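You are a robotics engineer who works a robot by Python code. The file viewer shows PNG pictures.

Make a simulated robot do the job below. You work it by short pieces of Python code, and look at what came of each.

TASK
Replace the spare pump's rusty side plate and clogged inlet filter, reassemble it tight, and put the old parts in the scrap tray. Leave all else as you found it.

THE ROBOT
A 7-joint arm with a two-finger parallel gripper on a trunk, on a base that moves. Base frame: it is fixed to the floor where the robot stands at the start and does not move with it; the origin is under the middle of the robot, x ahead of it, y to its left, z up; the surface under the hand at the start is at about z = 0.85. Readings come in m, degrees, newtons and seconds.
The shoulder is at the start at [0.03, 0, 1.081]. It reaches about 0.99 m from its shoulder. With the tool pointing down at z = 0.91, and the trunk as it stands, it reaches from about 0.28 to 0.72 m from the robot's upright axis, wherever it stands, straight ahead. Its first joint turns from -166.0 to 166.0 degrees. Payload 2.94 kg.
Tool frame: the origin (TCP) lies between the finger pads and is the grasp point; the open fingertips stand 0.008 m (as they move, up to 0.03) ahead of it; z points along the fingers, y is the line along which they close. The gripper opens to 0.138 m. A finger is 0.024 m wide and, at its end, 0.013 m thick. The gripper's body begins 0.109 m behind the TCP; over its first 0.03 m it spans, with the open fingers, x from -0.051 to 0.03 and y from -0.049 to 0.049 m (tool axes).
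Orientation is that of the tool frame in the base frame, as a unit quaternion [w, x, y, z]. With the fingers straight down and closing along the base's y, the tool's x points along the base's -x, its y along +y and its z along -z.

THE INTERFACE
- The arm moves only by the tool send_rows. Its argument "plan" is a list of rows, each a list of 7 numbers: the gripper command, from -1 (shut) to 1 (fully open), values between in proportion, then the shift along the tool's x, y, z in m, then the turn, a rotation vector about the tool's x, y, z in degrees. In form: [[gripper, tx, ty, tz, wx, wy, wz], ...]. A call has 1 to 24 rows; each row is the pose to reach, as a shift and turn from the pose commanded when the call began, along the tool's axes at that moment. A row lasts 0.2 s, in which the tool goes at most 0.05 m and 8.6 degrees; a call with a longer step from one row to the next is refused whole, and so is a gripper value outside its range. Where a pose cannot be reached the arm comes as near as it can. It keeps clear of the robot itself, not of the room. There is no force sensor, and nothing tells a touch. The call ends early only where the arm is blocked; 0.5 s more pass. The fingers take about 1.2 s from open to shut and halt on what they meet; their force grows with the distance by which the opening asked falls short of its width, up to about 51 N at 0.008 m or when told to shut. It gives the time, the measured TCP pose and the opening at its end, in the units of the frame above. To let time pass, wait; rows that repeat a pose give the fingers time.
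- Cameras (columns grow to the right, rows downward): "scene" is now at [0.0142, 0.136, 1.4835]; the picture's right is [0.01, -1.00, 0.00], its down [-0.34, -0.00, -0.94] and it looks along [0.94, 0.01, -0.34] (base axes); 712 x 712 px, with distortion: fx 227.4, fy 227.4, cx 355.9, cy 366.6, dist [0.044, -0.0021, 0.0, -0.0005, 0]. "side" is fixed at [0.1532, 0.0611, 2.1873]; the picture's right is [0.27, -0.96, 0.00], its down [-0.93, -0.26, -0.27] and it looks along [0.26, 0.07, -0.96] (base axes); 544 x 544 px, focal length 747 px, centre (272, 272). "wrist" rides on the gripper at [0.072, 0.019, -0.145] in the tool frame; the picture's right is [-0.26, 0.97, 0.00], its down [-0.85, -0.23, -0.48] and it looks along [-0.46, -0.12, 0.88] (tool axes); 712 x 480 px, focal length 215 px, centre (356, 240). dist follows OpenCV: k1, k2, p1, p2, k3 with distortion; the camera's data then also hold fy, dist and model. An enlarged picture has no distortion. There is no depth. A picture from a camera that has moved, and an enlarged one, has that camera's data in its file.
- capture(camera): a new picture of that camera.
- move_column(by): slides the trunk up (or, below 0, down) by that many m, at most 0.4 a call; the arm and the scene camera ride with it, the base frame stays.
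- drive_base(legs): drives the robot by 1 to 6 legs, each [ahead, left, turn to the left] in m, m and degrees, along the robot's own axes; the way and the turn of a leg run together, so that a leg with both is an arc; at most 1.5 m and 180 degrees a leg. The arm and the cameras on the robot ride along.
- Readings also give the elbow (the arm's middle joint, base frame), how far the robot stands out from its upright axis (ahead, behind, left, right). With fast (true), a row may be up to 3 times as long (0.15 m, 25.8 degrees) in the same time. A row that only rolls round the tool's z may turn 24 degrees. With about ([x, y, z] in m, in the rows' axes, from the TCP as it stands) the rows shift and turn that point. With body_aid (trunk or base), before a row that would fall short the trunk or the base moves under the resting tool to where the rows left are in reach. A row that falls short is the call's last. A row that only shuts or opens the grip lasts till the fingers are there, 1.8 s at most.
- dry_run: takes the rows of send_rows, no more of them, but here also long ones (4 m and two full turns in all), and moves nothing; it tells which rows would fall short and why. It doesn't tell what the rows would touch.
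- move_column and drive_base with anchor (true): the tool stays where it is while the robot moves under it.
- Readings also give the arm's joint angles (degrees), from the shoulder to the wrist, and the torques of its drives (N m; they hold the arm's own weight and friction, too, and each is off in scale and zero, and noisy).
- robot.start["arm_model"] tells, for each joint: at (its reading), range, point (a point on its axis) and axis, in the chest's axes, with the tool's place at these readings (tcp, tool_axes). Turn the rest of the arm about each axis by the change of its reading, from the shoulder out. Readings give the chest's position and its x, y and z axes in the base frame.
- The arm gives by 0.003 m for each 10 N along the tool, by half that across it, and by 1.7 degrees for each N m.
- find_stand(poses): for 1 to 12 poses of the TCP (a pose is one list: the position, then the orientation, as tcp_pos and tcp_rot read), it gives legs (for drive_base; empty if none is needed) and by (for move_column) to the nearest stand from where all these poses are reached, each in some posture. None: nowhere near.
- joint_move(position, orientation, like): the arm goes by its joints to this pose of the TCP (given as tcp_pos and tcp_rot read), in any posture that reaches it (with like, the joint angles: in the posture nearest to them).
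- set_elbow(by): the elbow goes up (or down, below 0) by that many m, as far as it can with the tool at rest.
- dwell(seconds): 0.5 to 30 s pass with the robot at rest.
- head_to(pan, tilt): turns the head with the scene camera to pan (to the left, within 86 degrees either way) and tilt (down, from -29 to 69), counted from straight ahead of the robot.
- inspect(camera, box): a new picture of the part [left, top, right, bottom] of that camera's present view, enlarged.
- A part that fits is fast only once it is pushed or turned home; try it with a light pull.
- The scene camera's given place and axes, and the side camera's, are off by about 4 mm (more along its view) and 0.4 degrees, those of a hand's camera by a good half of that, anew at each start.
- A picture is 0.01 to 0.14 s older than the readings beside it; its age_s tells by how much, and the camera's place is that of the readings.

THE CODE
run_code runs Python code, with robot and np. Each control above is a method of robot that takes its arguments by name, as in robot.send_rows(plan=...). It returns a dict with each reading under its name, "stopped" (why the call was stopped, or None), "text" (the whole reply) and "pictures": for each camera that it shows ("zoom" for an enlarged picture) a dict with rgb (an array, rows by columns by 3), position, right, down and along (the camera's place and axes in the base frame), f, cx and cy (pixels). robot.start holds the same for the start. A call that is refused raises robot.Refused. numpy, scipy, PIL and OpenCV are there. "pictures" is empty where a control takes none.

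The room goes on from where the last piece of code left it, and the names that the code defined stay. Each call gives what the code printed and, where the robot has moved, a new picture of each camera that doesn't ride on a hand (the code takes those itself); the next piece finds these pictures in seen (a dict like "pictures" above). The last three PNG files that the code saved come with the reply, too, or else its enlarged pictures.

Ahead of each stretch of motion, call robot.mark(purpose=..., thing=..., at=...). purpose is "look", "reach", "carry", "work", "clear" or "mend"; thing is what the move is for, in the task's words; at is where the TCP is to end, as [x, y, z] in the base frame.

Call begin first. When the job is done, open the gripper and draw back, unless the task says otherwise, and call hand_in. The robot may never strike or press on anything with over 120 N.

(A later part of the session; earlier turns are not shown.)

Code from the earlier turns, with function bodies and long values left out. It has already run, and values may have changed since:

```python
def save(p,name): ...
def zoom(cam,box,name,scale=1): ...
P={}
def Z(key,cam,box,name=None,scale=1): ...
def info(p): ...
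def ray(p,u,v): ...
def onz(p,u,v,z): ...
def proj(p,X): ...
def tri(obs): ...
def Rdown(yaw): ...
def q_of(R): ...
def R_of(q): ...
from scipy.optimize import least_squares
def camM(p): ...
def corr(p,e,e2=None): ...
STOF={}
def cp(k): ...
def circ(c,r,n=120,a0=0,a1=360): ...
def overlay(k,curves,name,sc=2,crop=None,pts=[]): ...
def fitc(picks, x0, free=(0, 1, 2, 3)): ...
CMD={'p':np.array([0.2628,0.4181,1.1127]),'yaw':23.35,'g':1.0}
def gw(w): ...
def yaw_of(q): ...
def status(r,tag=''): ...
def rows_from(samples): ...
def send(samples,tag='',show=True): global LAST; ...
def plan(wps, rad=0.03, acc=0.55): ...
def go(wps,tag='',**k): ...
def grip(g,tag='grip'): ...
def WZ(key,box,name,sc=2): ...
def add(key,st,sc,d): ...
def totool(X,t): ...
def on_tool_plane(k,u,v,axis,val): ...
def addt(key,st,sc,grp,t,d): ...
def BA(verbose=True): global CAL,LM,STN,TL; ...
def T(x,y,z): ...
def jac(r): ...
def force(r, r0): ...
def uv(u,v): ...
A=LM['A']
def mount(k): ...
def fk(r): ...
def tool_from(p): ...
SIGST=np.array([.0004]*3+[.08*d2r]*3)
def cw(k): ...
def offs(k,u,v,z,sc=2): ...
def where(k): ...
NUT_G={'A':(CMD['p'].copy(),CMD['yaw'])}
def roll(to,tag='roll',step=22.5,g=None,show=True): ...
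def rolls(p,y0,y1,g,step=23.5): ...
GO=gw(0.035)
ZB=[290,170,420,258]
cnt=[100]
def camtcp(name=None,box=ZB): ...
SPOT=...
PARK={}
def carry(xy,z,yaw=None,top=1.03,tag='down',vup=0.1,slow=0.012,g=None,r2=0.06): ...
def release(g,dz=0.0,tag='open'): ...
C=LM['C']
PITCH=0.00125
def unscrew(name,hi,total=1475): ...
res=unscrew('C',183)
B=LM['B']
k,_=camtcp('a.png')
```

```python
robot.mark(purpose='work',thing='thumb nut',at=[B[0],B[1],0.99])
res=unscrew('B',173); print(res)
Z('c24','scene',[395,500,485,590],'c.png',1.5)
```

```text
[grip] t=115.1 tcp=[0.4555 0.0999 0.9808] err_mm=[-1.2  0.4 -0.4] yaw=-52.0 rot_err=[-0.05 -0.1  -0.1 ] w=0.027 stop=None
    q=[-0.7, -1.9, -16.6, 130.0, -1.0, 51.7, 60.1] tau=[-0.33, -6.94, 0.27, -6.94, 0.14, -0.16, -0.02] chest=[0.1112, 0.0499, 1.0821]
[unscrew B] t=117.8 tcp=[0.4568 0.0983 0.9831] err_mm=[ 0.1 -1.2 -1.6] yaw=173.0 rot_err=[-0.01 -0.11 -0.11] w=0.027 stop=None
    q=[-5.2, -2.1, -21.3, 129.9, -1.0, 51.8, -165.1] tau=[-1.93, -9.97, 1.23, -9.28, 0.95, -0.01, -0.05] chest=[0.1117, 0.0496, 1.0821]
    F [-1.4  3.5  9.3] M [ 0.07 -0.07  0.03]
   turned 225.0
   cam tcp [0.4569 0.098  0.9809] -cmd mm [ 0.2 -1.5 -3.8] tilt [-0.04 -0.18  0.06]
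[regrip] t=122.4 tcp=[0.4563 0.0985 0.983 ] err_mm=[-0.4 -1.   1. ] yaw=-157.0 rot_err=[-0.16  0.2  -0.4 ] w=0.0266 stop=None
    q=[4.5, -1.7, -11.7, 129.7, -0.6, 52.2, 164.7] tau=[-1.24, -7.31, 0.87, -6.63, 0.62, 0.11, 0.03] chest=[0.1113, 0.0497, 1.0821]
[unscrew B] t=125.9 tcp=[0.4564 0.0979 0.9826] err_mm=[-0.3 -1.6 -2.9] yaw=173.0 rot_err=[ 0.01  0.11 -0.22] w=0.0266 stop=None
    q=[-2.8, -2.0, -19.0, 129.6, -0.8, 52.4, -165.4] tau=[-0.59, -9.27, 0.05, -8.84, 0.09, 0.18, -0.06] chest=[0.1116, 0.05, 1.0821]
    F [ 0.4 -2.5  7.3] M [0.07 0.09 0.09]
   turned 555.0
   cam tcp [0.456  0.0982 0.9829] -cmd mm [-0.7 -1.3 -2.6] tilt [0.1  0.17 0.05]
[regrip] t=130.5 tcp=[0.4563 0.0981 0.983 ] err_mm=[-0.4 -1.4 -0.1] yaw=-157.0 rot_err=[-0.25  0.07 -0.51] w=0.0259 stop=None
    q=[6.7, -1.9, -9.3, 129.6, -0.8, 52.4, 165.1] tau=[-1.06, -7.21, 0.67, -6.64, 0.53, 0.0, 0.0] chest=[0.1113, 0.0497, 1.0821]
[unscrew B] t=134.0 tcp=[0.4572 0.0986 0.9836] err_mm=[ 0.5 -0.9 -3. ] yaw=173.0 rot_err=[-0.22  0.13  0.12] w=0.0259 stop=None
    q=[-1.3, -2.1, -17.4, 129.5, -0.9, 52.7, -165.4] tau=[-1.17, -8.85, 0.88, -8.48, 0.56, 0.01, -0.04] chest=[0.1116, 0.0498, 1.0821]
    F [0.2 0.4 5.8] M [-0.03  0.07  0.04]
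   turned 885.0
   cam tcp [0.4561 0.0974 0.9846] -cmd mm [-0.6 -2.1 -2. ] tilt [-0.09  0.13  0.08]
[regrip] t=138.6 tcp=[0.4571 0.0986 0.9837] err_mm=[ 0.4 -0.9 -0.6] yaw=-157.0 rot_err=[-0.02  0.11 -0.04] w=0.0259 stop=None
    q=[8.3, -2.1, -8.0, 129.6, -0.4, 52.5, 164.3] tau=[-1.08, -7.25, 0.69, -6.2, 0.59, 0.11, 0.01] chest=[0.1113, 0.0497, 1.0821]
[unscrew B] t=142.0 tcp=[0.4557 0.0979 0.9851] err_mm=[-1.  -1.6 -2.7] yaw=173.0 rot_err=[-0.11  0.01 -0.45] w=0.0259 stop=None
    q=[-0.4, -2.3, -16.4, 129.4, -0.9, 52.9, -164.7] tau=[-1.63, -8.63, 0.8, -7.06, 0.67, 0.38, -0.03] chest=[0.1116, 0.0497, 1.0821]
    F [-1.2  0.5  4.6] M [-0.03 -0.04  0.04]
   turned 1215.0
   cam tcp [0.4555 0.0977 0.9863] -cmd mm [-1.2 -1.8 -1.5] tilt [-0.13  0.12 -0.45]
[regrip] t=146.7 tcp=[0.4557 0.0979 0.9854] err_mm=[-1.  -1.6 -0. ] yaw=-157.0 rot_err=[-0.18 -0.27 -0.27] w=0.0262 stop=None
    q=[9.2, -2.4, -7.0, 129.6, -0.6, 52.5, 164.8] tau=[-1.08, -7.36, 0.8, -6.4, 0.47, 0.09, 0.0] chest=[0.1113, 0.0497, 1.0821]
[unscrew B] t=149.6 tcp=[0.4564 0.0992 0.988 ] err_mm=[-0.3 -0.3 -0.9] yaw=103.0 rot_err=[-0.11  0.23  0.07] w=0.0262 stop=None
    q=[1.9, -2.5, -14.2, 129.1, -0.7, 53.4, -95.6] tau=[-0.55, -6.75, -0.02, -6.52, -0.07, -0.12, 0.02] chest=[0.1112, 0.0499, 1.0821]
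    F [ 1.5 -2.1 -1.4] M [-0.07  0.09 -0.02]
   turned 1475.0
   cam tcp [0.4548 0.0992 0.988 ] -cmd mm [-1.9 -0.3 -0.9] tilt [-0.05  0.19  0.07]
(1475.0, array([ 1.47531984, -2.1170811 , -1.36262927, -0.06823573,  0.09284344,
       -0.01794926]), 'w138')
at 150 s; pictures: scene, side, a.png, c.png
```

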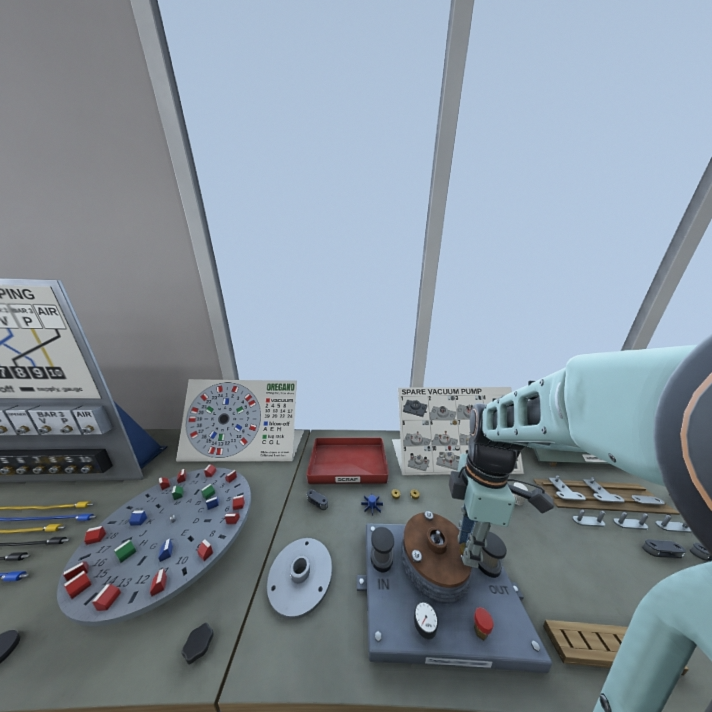

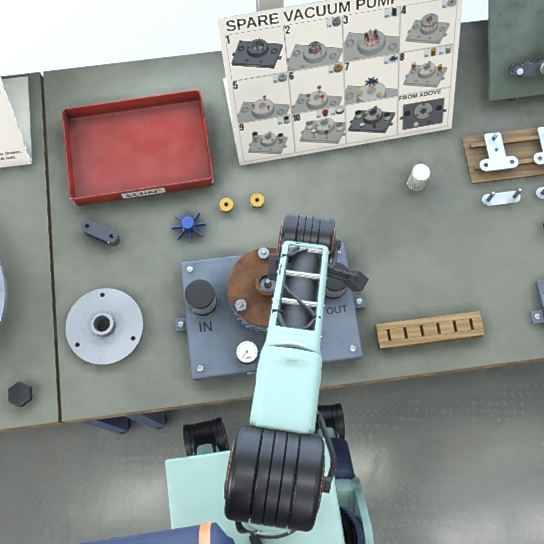

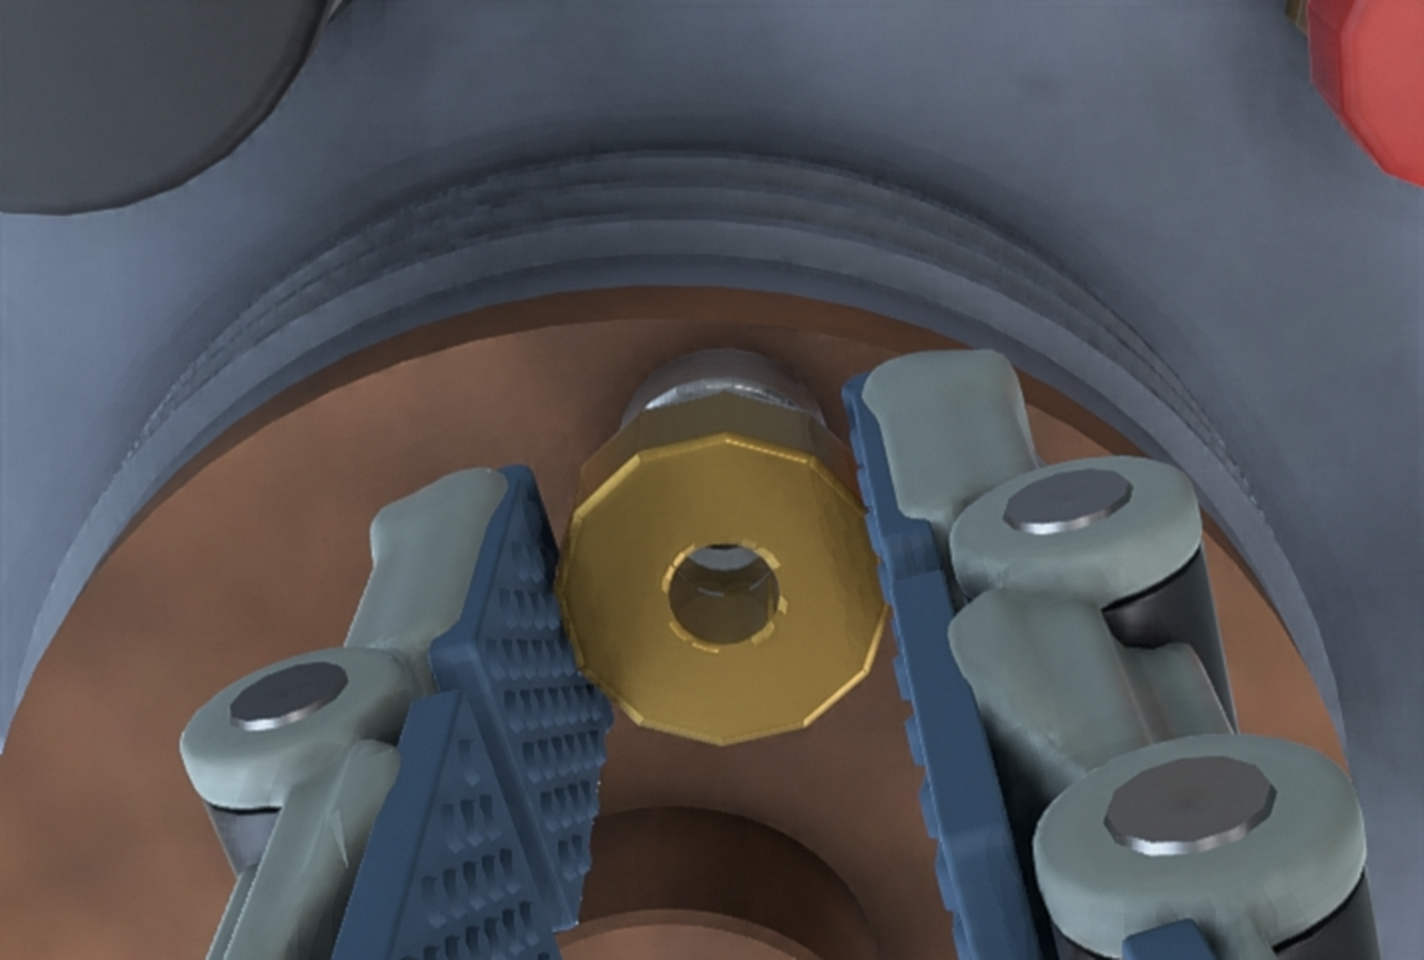

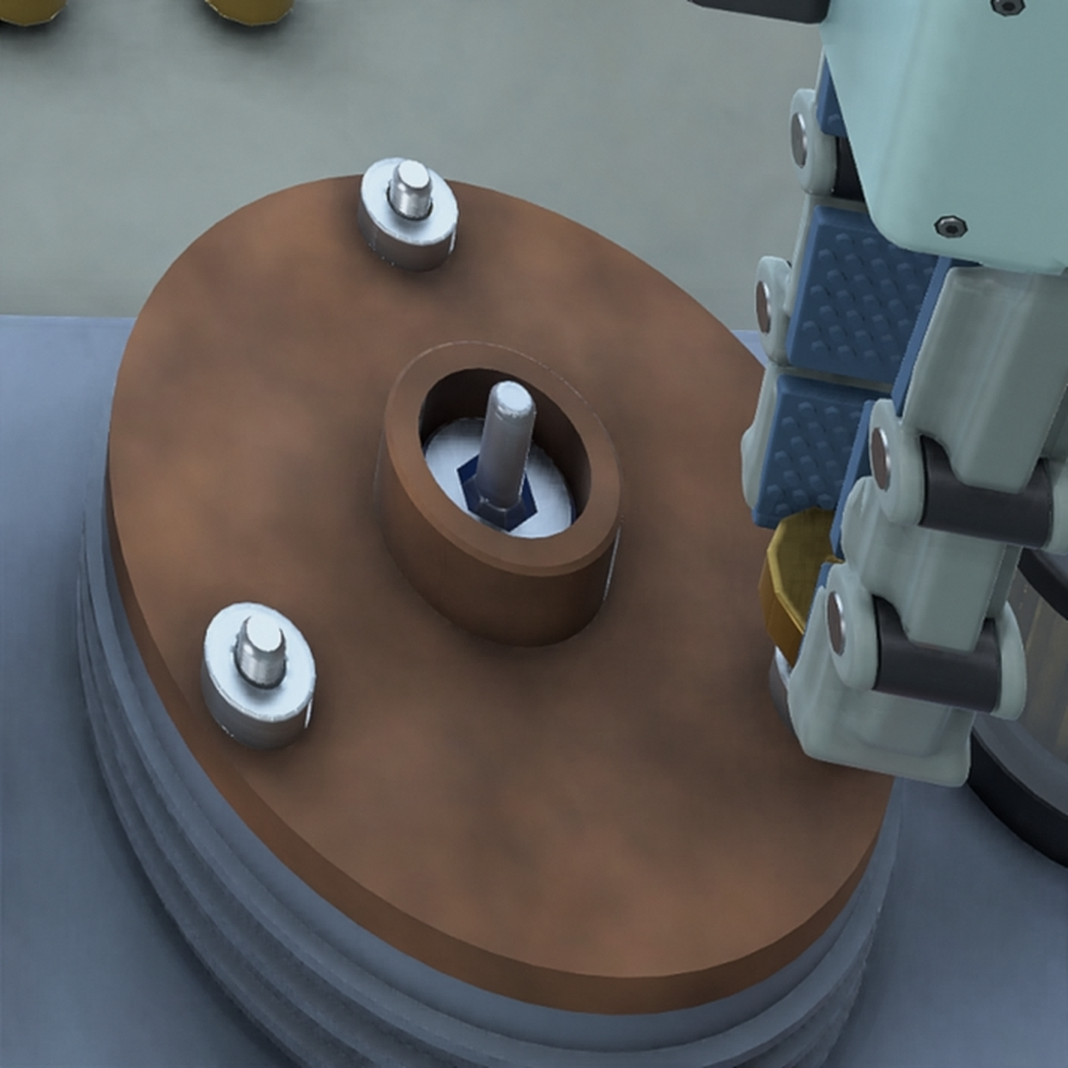

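```python
Z('c24z','scene',[405,540,435,570],'a.png',1.3)
def cfix(k,refs,sc):
    # scene picture, with its small pose noise taken out by known points
    q0=corr(P[k],CAL[k[0]])
    def f(e): q=corr(q0,e*SIGST*2); return np.concatenate([e]+[(proj(q,X)[0]-np.array(uv_)/sc)/0.5 for X,uv_ in refs])
    return corr(q0,least_squares(f,np.zeros(6)).x*SIGST*2)
def zof(q,xy,u,v):
    o,d=ray(q,u,v); s=((np.array(xy)-o[:2])@d[:2])/(d[:2]@d[:2]); X=o+s*d; return X[2].round(4),(np.linalg.norm(X[:2]-xy)*1e3).round(2)
q=cfix('c24',[(LM['S'],(513,399))],1.5); STN['c24']=np.zeros(6); STOF['c24']='c24'
for n,(u,v) in [('A',(263,631)),('C',(414,174)),('A',(259,661)),('C',(409,200))]: print(n,zof(q,LM[n][:2],u/1.5,v/1.5))
ctr=(LM['A']+LM['B']+LM['C'])/3
print('hub top',zof(q,ctr[:2],505/1.5,452/1.5))
print('plate top',fitc([('c24',1.5,[(650,978)])],[*ctr[:2],.94,.07],(2,)))
print('sp bot',fitc([('c24',1.5,[(266,750)])],[*LM['A'][:2],.94,.0095],(2,)),'sp top',fitc([('c24',1.5,[(263,722),(254,603),(203,655),(315,675)])],[*LM['A'][:2],.95,.0095],(2,3)))
print('nut bot',fitc([('c8_pump',1.5,[(280,729)])],[*LM['A'][:2],.95,.0133],(2,)),'nut top',fitc([('c8_pump',1.5,[(283,692),(250,526)])],[*LM['A'][:2],.95,.0133],(2,3)))
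```

```text
A (np.float64(0.9546), np.float64(0.47))
C (np.float64(0.9543), np.float64(0.22))
A (np.float64(0.9467), np.float64(0.42))
C (np.float64(0.9468), np.float64(0.39))
hub top (np.float64(0.9585), np.float64(0.11))
plate top (array([0.4634, 0.1563, 0.9385, 0.07  ]), np.float64(0.0))
sp bot (array([0.4172, 0.1912, 0.939 , 0.0095]), np.float64(0.0)) sp top (array([0.4172, 0.1912, 0.9463, 0.0096]), np.float64(0.3))
nut bot (array([0.4172, 0.1912, 0.9512, 0.0133]), np.float64(0.0)) nut top (array([0.4172, 0.1912, 0.9609, 0.0134]), np.float64(0.0))
at 150 s; pictures: a.png
```

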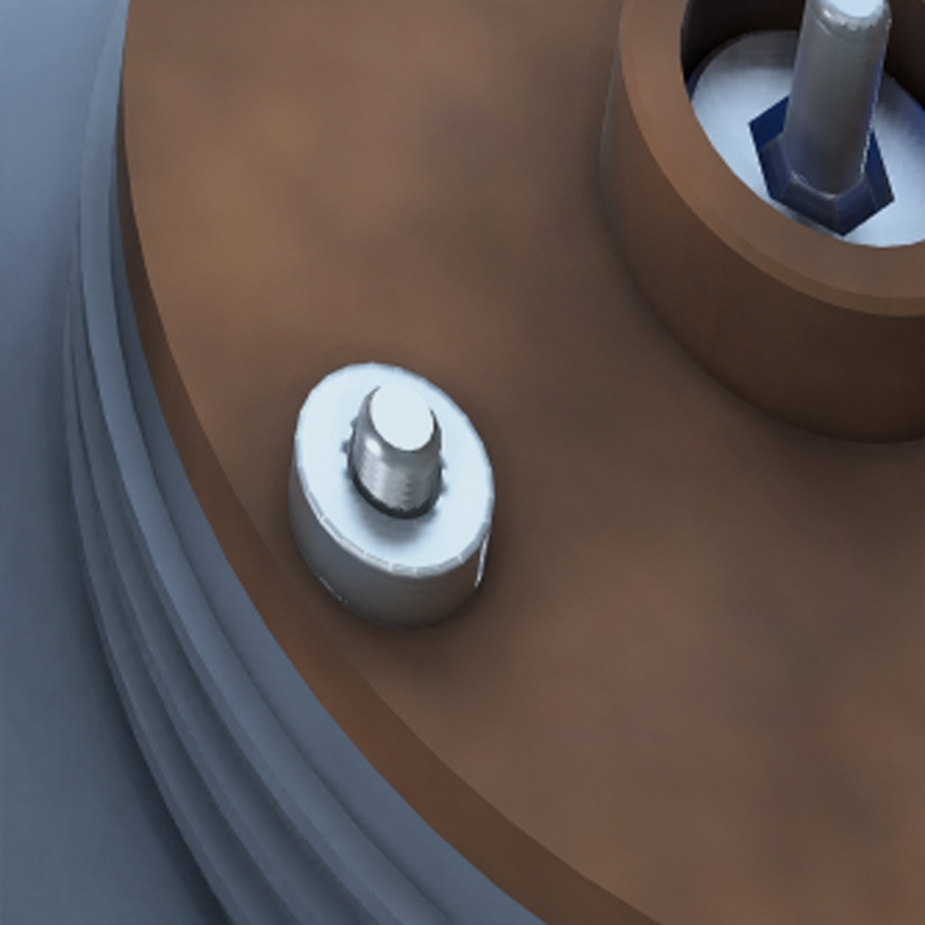

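```python
robot.mark(purpose='carry',thing='thumb nut',at=[*SPOT['nB'],0.885])
r=carry(SPOT['nB'],0.8848,yaw=53,top=1.015)
k,_=camtcp()
robot.mark(purpose='clear',thing='thumb nut',at=[*SPOT['nB'],0.95])
r=release(gw(0.038)); k,_=camtcp('b.png'); PARK['nB']=(CMD['p'].copy(),CMD['yaw'],k)
robot.mark(purpose='reach',thing='spacer',at=[B[0],B[1],0.97])
STUD={n:NUT_G[n][0][:2].copy() for n in 'ABC'}; STUD['A']=np.array([0.4178,0.1915]); STUD['B']+=[-0.0002,-0.0002]
r=carry(STUD['B'],0.9700,yaw=53,top=1.015,tag='at sB',slow=0.02,r2=0.025,g=gw(0.032))
k,_=camtcp('a.png'); print(k)
Z('c25','scene',[440,525,500,585],'c.png',1.3)
```

```text
[down] t=152.5 tcp=[0.6625 0.1672 0.8851] err_mm=[ 1.7 -3.   0.3] yaw=53.0 rot_err=[ 0.15 -0.05  0.08] w=0.0262 stop=None
    q=[-3.0, 37.7, -20.6, 93.1, 16.2, 52.0, -53.5] tau=[0.31, -15.51, -2.23, -6.33, -0.09, 0.08, 0.06] chest=[0.1111, 0.0499, 1.0823]
   cam tcp [0.6616 0.1687 0.887 ] -cmd mm [ 0.8 -1.5  2.2] tilt [ 0.33 -0.17  0.2 ]
[open] t=153.0 tcp=[0.6625 0.1672 0.885 ] err_mm=[ 1.7 -3.   0.2] yaw=53.0 rot_err=[0.1  0.05 0.08] w=0.0379 stop=None
    q=[-3.0, 37.7, -20.6, 93.0, 16.1, 52.1, -53.5] tau=[-0.39, -16.31, -2.22, -6.71, 0.03, 0.04, -0.01] chest=[0.1112, 0.0499, 1.0822]
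   cam tcp [0.6616 0.1687 0.8869] -cmd mm [ 0.8 -1.5  2.1] tilt [ 0.29 -0.08  0.19]
[at sB] t=155.9 tcp=[0.456  0.0998 0.9704] err_mm=[-0.5  0.5  0.4] yaw=53.0 rot_err=[-0.05  0.1   0.08] w=0.0315 stop=None
    q=[-7.8, -0.6, -23.9, 130.8, -0.4, 49.8, -45.7] tau=[-0.72, -7.0, 0.06, -6.21, -0.03, -0.07, 0.06] chest=[0.1111, 0.0499, 1.0823]
   cam tcp [0.4567 0.1002 0.9698] -cmd mm [ 0.2  0.9 -0.2] tilt [-0.04  0.2   0.1 ]
w141
at 156 s; pictures: scene, side, b.png, a.png, c.png
```

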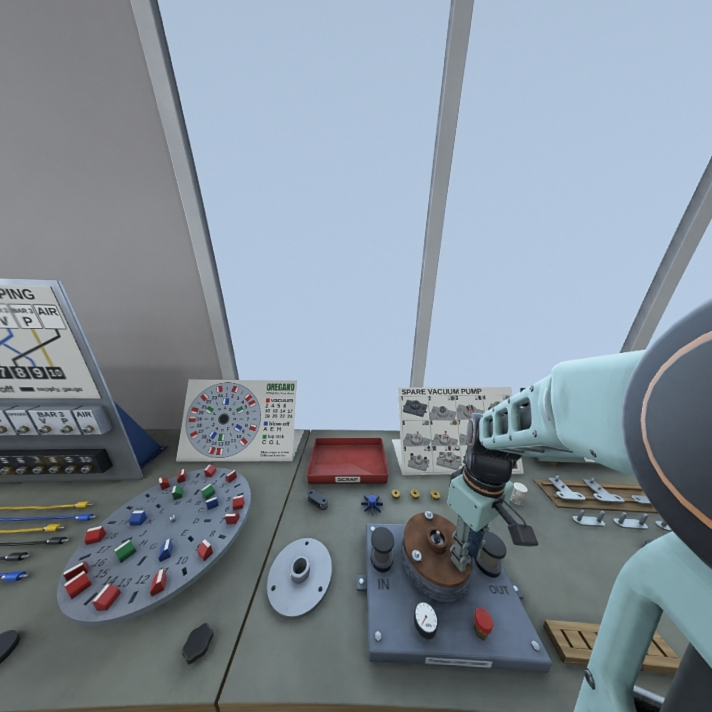

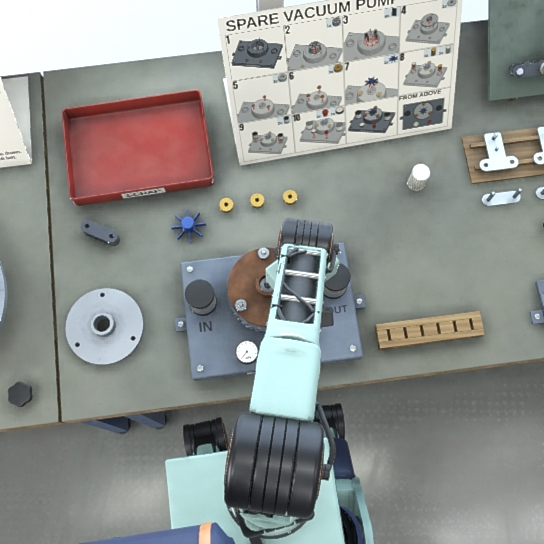

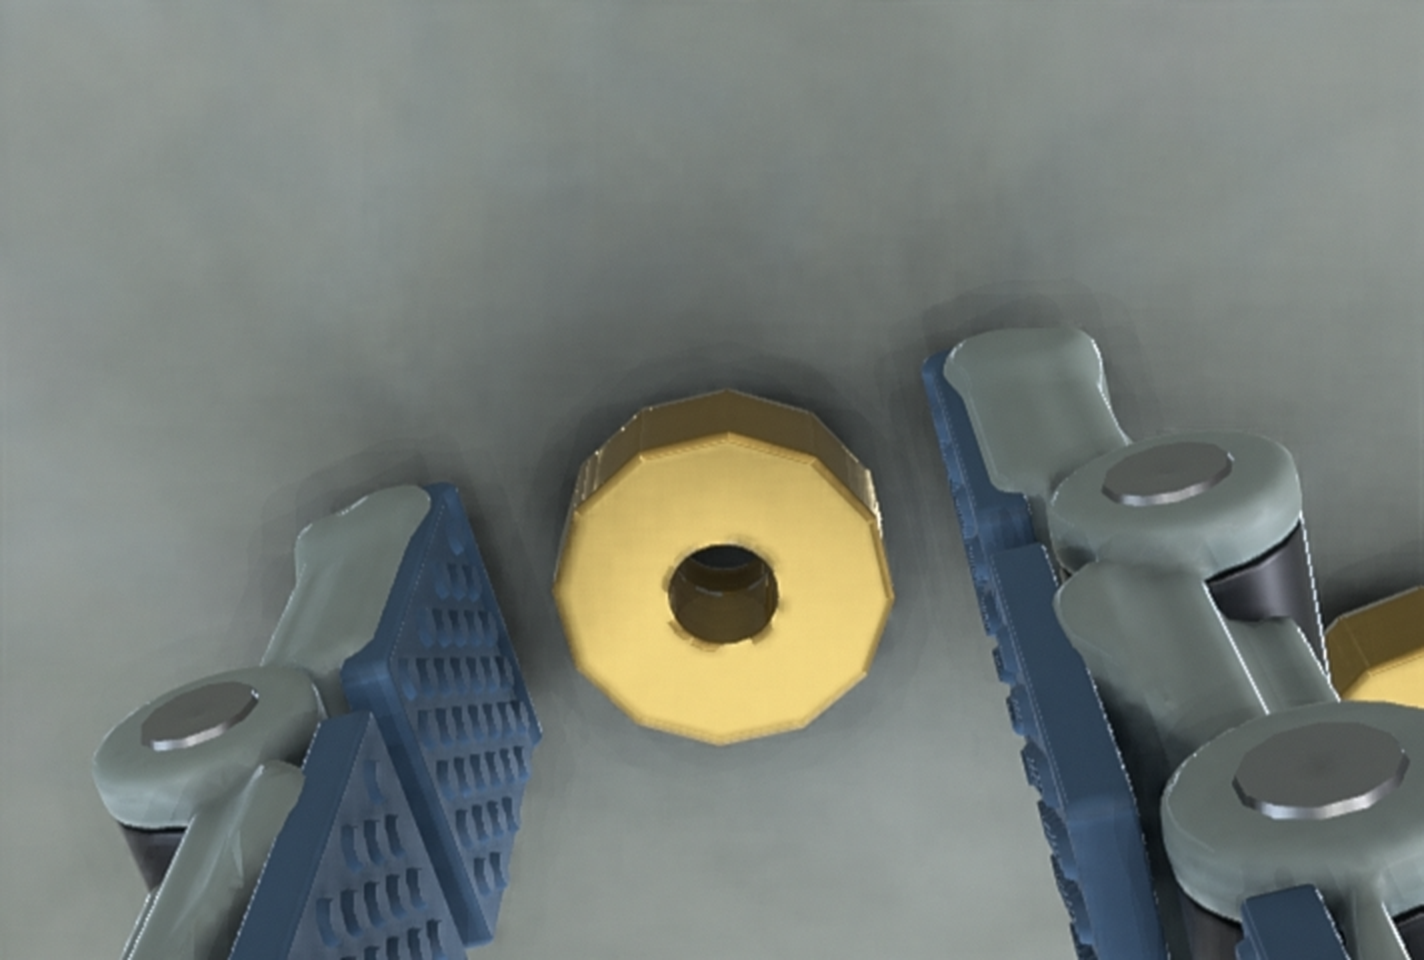

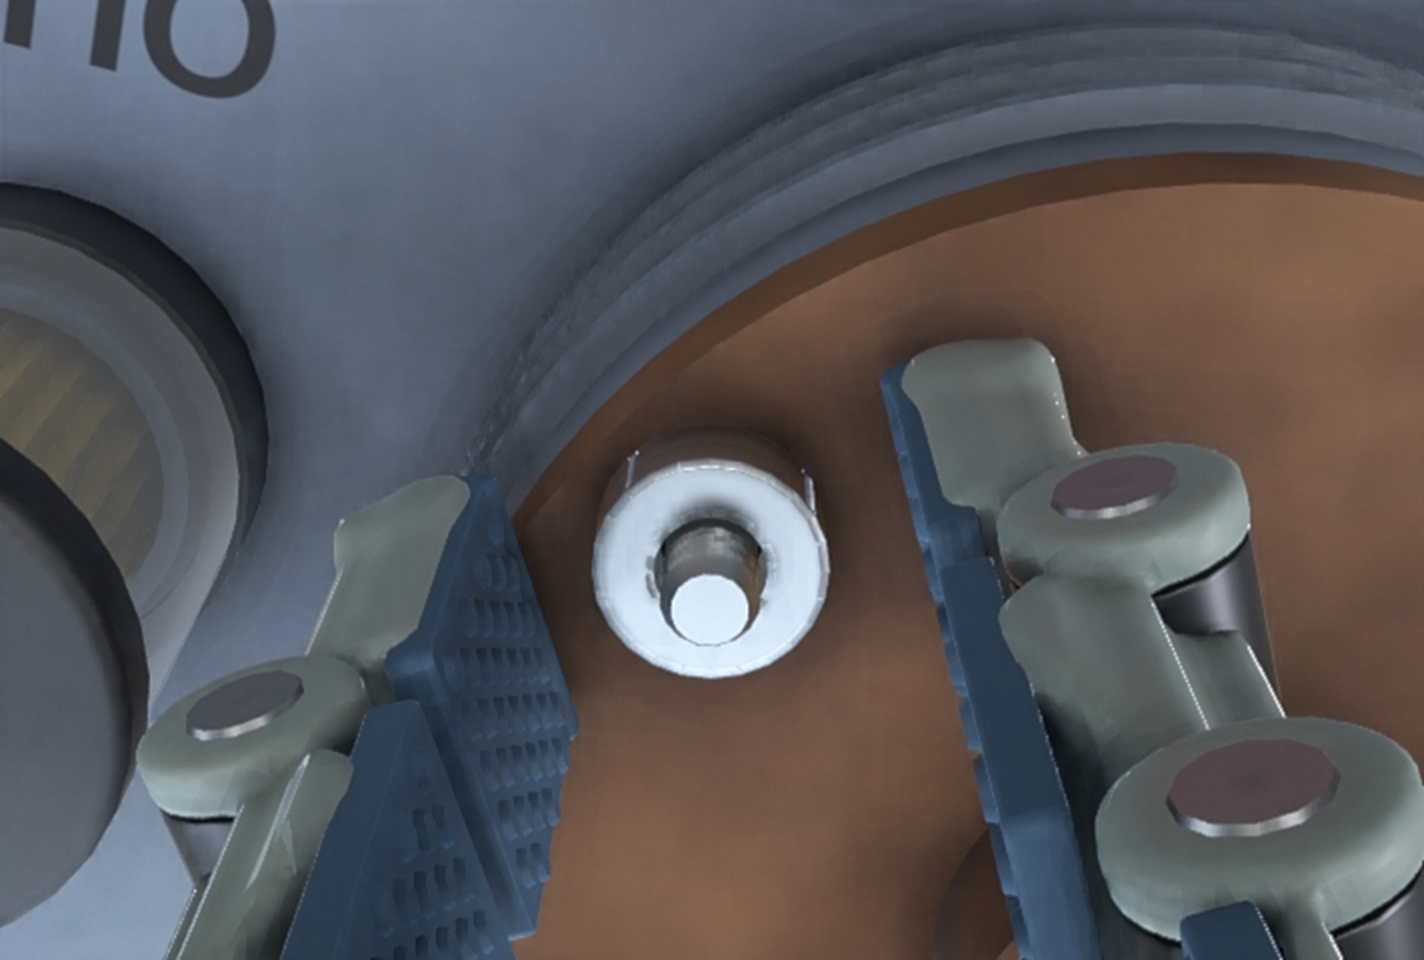

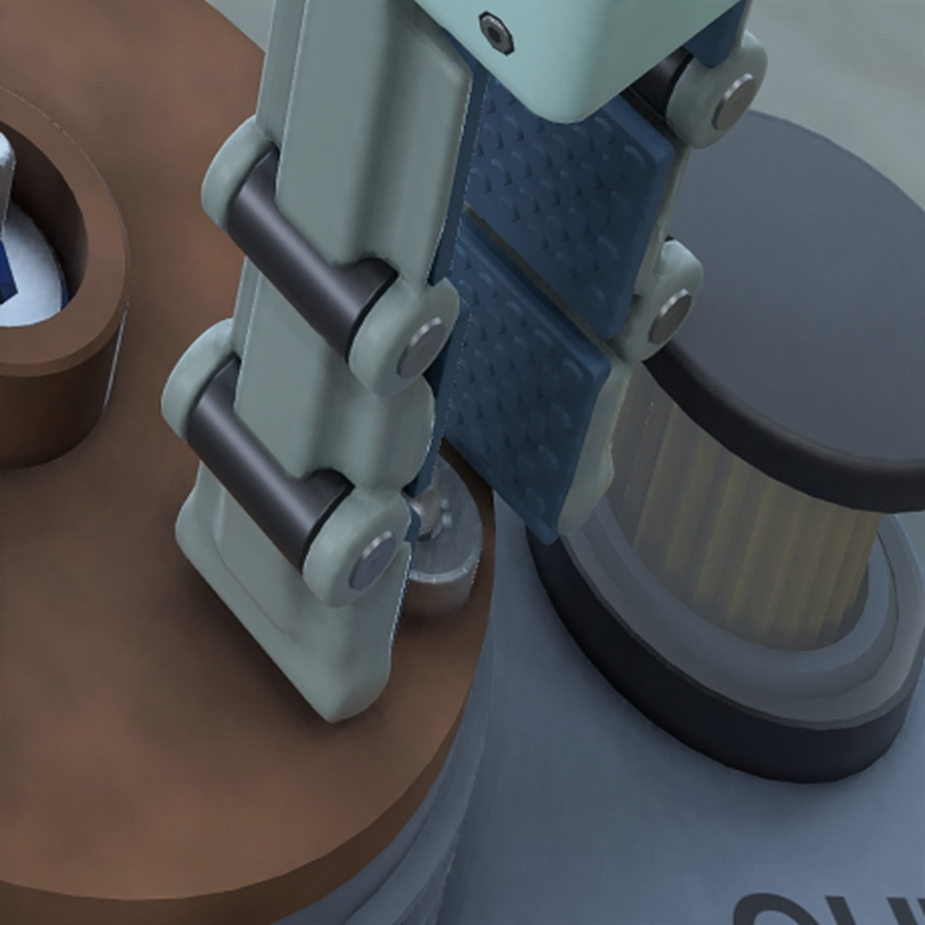

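```python
def camtcp(name=None,box=ZB,sc=1.5):
    cnt[0]+=1; k=f'w{cnt[0]}'; WZ(k,box,name,sc); where(k); return k,tool_from(P[k])[0]
d=offs('w141',711,569,0.9465); d2=offs('w141',709,609,0.9545)
def trimgrip(d,tag='grip',g=-1):
    rows=[]; p=CMD['p'].copy()
    if np.hypot(d[0],d[1])>0.0006: p=p+[d[0],d[1],0]; rows=[(p,CMD['yaw'],CMD['g'])]
    return send(rows+[(p,CMD['yaw'],g)],tag)
r=trimgrip(d*0.8); SP_G={'B':(CMD['p'].copy(),CMD['yaw'])}
k,_=camtcp('a.png')
robot.mark(purpose='carry',thing='spacer',at=[*SPOT['sB'],0.8825])
p0=CMD['p'].copy(); R0=r
r=go([dict(p=p0+[0,0,0.006],v=0.05)],'lift'); force(r,R0)
k,_=camtcp('b.png')
```

```text
target [0.456  0.0982 0.9465] tool [0.4567 0.1002 0.9698] world off mm [ -0.7  -2.  -23.3] tool frame [ 1.9 -0.7 23.3]
   target [0.4559 0.0981 0.9545] tool [0.4567 0.1002 0.9698] world off mm [ -0.8  -2.1 -15.3] tool frame [ 2.1 -0.7 15.3]
[grip] t=156.7 tcp=[0.4561 0.0985 0.9695] err_mm=[ 0.2  0.7 -0.5] yaw=53.0 rot_err=[0.   0.   0.08] w=0.0188 stop=None
    q=[-7.7, -0.8, -24.0, 130.9, -0.5, 49.8, -45.9] tau=[-0.28, -6.47, -0.09, -6.68, 0.01, 0.02, 0.05] chest=[0.1112, 0.0499, 1.0822]
   cam tcp [0.4561 0.0984 0.9709] -cmd mm [0.2 0.7 0.9] tilt [-0.02  0.11  0.03]
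[lift] t=157.3 tcp=[0.4558 0.0986 0.9748] err_mm=[-0.1  0.8 -1.2] yaw=53.0 rot_err=[0.   0.   0.08] w=0.0188 stop=None
    q=[-7.7, -1.6, -23.9, 130.6, -0.9, 50.8, -45.5] tau=[-0.46, -6.7, 0.35, -6.44, 0.07, 0.52, 0.03] chest=[0.1114, 0.0499, 1.0822]
    F [-1.7  0.6  1.8] M [-0.12  0.04  0.02]
   cam tcp [0.4554 0.0986 0.9756] -cmd mm [-0.5  0.9 -0.4] tilt [-0.01  0.    0.09]
at 157 s; pictures: scene, side, a.png, b.png
```

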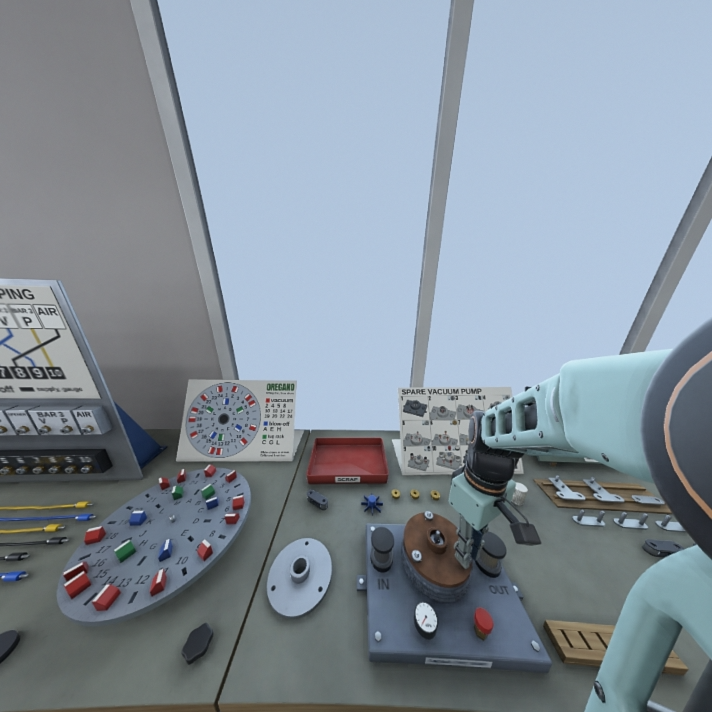

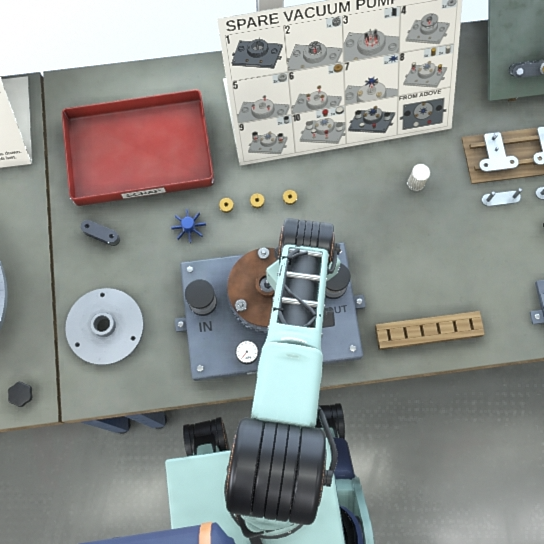

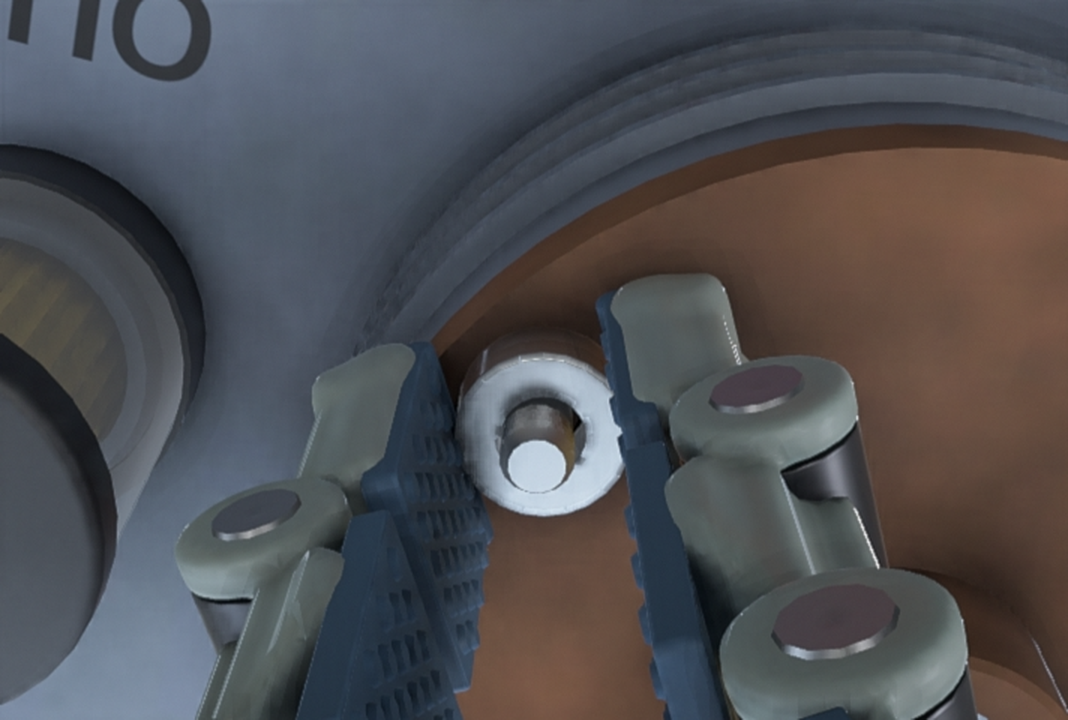

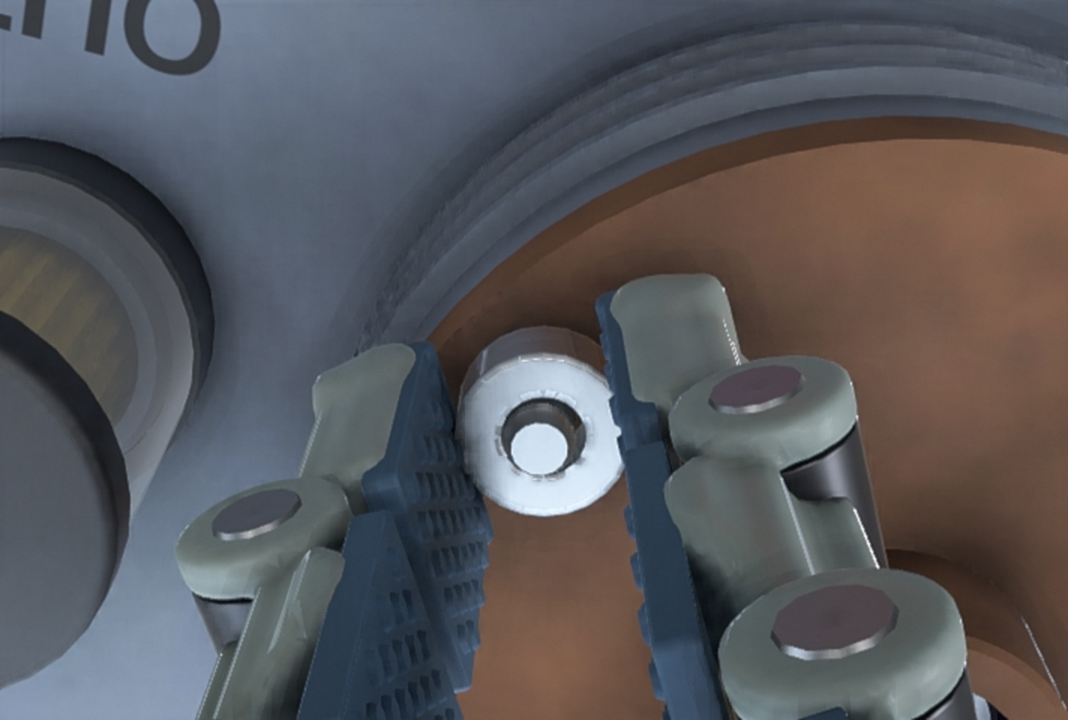

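```python
r=carry(SPOT['sB'],0.8825,yaw=23,top=1.01,r2=0.04)
k,_=camtcp()
robot.mark(purpose='clear',thing='spacer',at=[*SPOT['sB'],0.95])
r=release(gw(0.032)); k,_=camtcp('b.png',sc=1); PARK['sB']=(CMD['p'].copy(),CMD['yaw'],k)
robot.mark(purpose='reach',thing='spacer',at=[C[0],C[1],0.97])
r=carry(STUD['C']+[-0.0003,-0.0003],0.9700,top=1.005,tag='at sC',slow=0.015,r2=0.018)
k,_=camtcp('a.png'); print(k)
```

```text
[down] t=159.5 tcp=[0.6065 0.1475 0.8813] err_mm=[ 1.   0.6 -1.2] yaw=23.0 rot_err=[ 0.2   0.16 -0.04] w=0.0188 stop=None
    q=[-4.9, 30.9, -22.6, 106.3, 16.1, 46.1, -25.7] tau=[-0.7, -14.35, -2.24, -5.31, -0.1, 0.09, 0.06] chest=[0.1111, 0.05, 1.0823]
   cam tcp [0.6062 0.1481 0.882 ] -cmd mm [ 0.6  1.2 -0.5] tilt [ 0.13  0.14 -0.13]
[open] t=160.0 tcp=[0.6055 0.1466 0.8812] err_mm=[-0.  -0.3 -1.3] yaw=23.0 rot_err=[ 0.09  0.14 -0.04] w=0.0324 stop=None
    q=[-4.9, 31.0, -22.5, 106.4, 16.1, 45.9, -25.8] tau=[-0.07, -14.22, -2.16, -5.89, 0.05, 0.05, -0.01] chest=[0.1112, 0.0499, 1.0822]
   cam tcp [0.6057 0.146  0.8816] -cmd mm [ 0.2 -0.9 -0.9] tilt [ 0.11  0.18 -0.04]
[at sC] t=162.2 tcp=[0.5176 0.1783 0.9689] err_mm=[ 0.6 -0.8 -1.1] yaw=23.0 rot_err=[ 0.    0.   -0.04] w=0.0324 stop=None
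    q=[-15.1, 11.2, -23.4, 117.5, 5.6, 52.3, -11.0] tau=[0.12, -10.07, -1.04, -6.73, 0.11, 0.02, -0.02] chest=[0.1113, 0.0499, 1.0822]
   cam tcp [0.5174 0.1778 0.97  ] -cmd mm [ 0.4 -1.4  0. ] tilt [ 0.06  0.06 -0.01]
w146
at 162 s; pictures: scene, side, b.png, a.png
```

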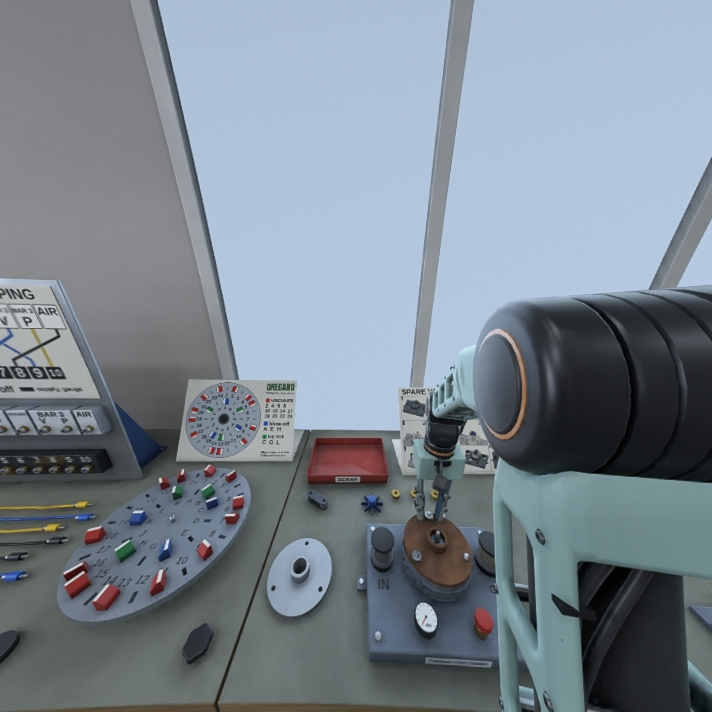

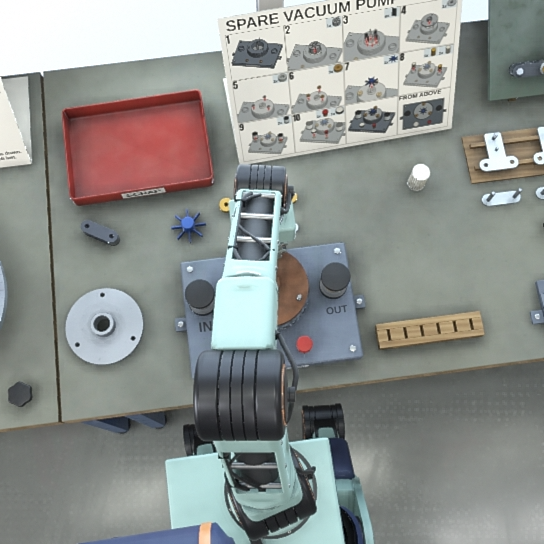

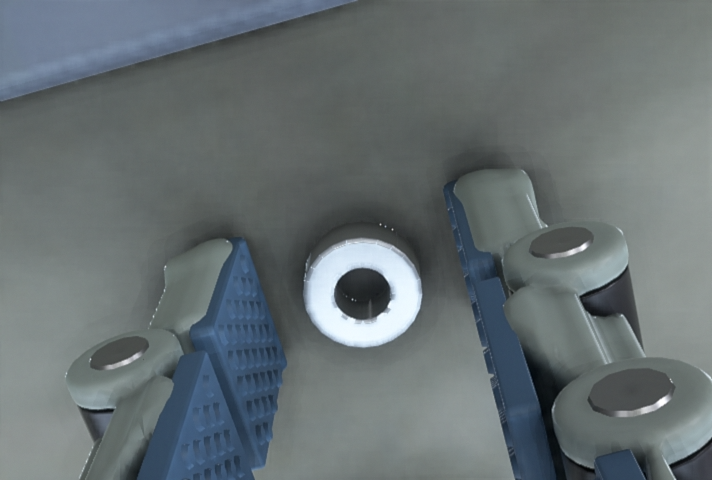

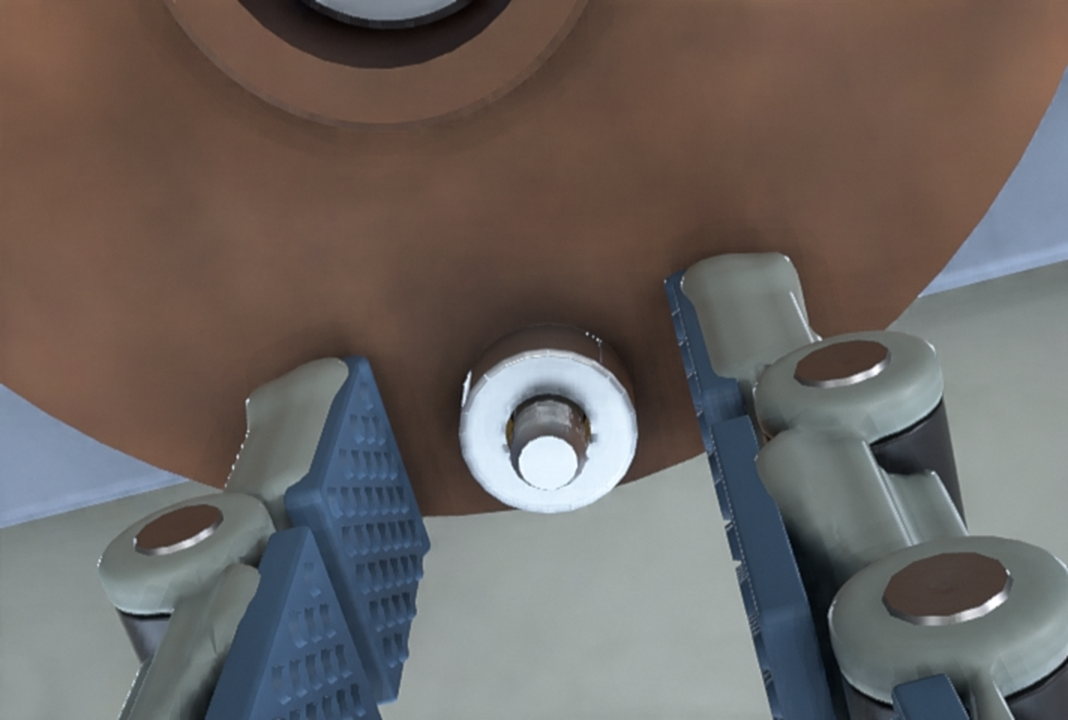

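```python
d=offs('w146',548,431,0.9465,1.5)
r=trimgrip(d*0.8); SP_G['C']=(CMD['p'].copy(),CMD['yaw'])
robot.mark(purpose='carry',thing='spacer',at=[*SPOT['sC'],0.8825])
r=carry(SPOT['sC'],0.8827,top=1.003,r2=0.03,vup=0.06)
k,_=camtcp()
robot.mark(purpose='clear',thing='spacer',at=[*SPOT['sC'],0.95])
r=release(gw(0.032)); k,_=camtcp('b.png',sc=1); PARK['sC']=(CMD['p'].copy(),CMD['yaw'],k)
robot.mark(purpose='reach',thing='spacer',at=[A[0],A[1],0.97])
r=carry(STUD['A'],0.9700,yaw=-7,top=1.02,tag='at sA',slow=0.015,r2=0.022)
k,_=camtcp('a.png'); print(k)
```

```text
target [0.5162 0.1781 0.9465] tool [0.5174 0.1778 0.97  ] world off mm [ -1.2   0.3 -23.5] tool frame [ 0.9  0.7 23.5]
[grip] t=163.1 tcp=[0.516  0.1785 0.9688] err_mm=[-0.1 -0.9 -1.2] yaw=23.0 rot_err=[ 0.    0.   -0.04] w=0.0188 stop=None
    q=[-15.3, 11.1, -23.3, 117.7, 5.5, 52.2, -10.7] tau=[-0.19, -10.09, -0.96, -6.48, 0.01, 0.02, -0.01] chest=[0.1112, 0.0499, 1.0822]
[down] t=165.1 tcp=[0.5821 0.2013 0.8829] err_mm=[-0.1 -0.9  0.2] yaw=23.0 rot_err=[ 0.    0.   -0.04] w=0.0188 stop=None
    q=[-11.4, 29.3, -21.2, 108.4, 14.5, 44.9, -17.4] tau=[-0.83, -14.22, -2.1, -5.55, 0.0, -0.09, 0.07] chest=[0.1121, 0.0481, 1.0822]
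   cam tcp [0.5833 0.2013 0.8835] -cmd mm [ 1.1 -0.9  0.8] tilt [ 0.05 -0.05 -0.06]
[open] t=165.7 tcp=[0.5827 0.2006 0.8828] err_mm=[ 0.5 -1.6  0.1] yaw=23.0 rot_err=[ 0.    0.   -0.04] w=0.033 stop=None
    q=[-11.4, 29.2, -21.3, 108.6, 14.5, 44.8, -17.4] tau=[-0.36, -13.82, -1.76, -6.06, 0.01, 0.09, 0.05] chest=[0.1122, 0.0482, 1.0822]
   cam tcp [0.5825 0.2008 0.8833] -cmd mm [ 0.3 -1.4  0.6] tilt [ 0.01 -0.03  0.  ]
[at sA] t=168.4 tcp=[0.4184 0.1895 0.9701] err_mm=[ 0.6 -2.   0.1] yaw=-7.0 rot_err=[ 0.    0.   -0.22] w=0.0322 stop=None
    q=[-23.7, -2.9, -21.5, 132.9, -1.5, 49.8, 33.6] tau=[-0.49, -6.7, 0.1, -6.57, 0.13, 0.05, 0.06] chest=[0.1121, 0.0481, 1.0822]
   cam tcp [0.4185 0.1907 0.9705] -cmd mm [ 0.7 -0.8  0.5] tilt [ 0.08 -0.03 -0.12]
w149
at 168 s; pictures: scene, side, b.png, a.png
```

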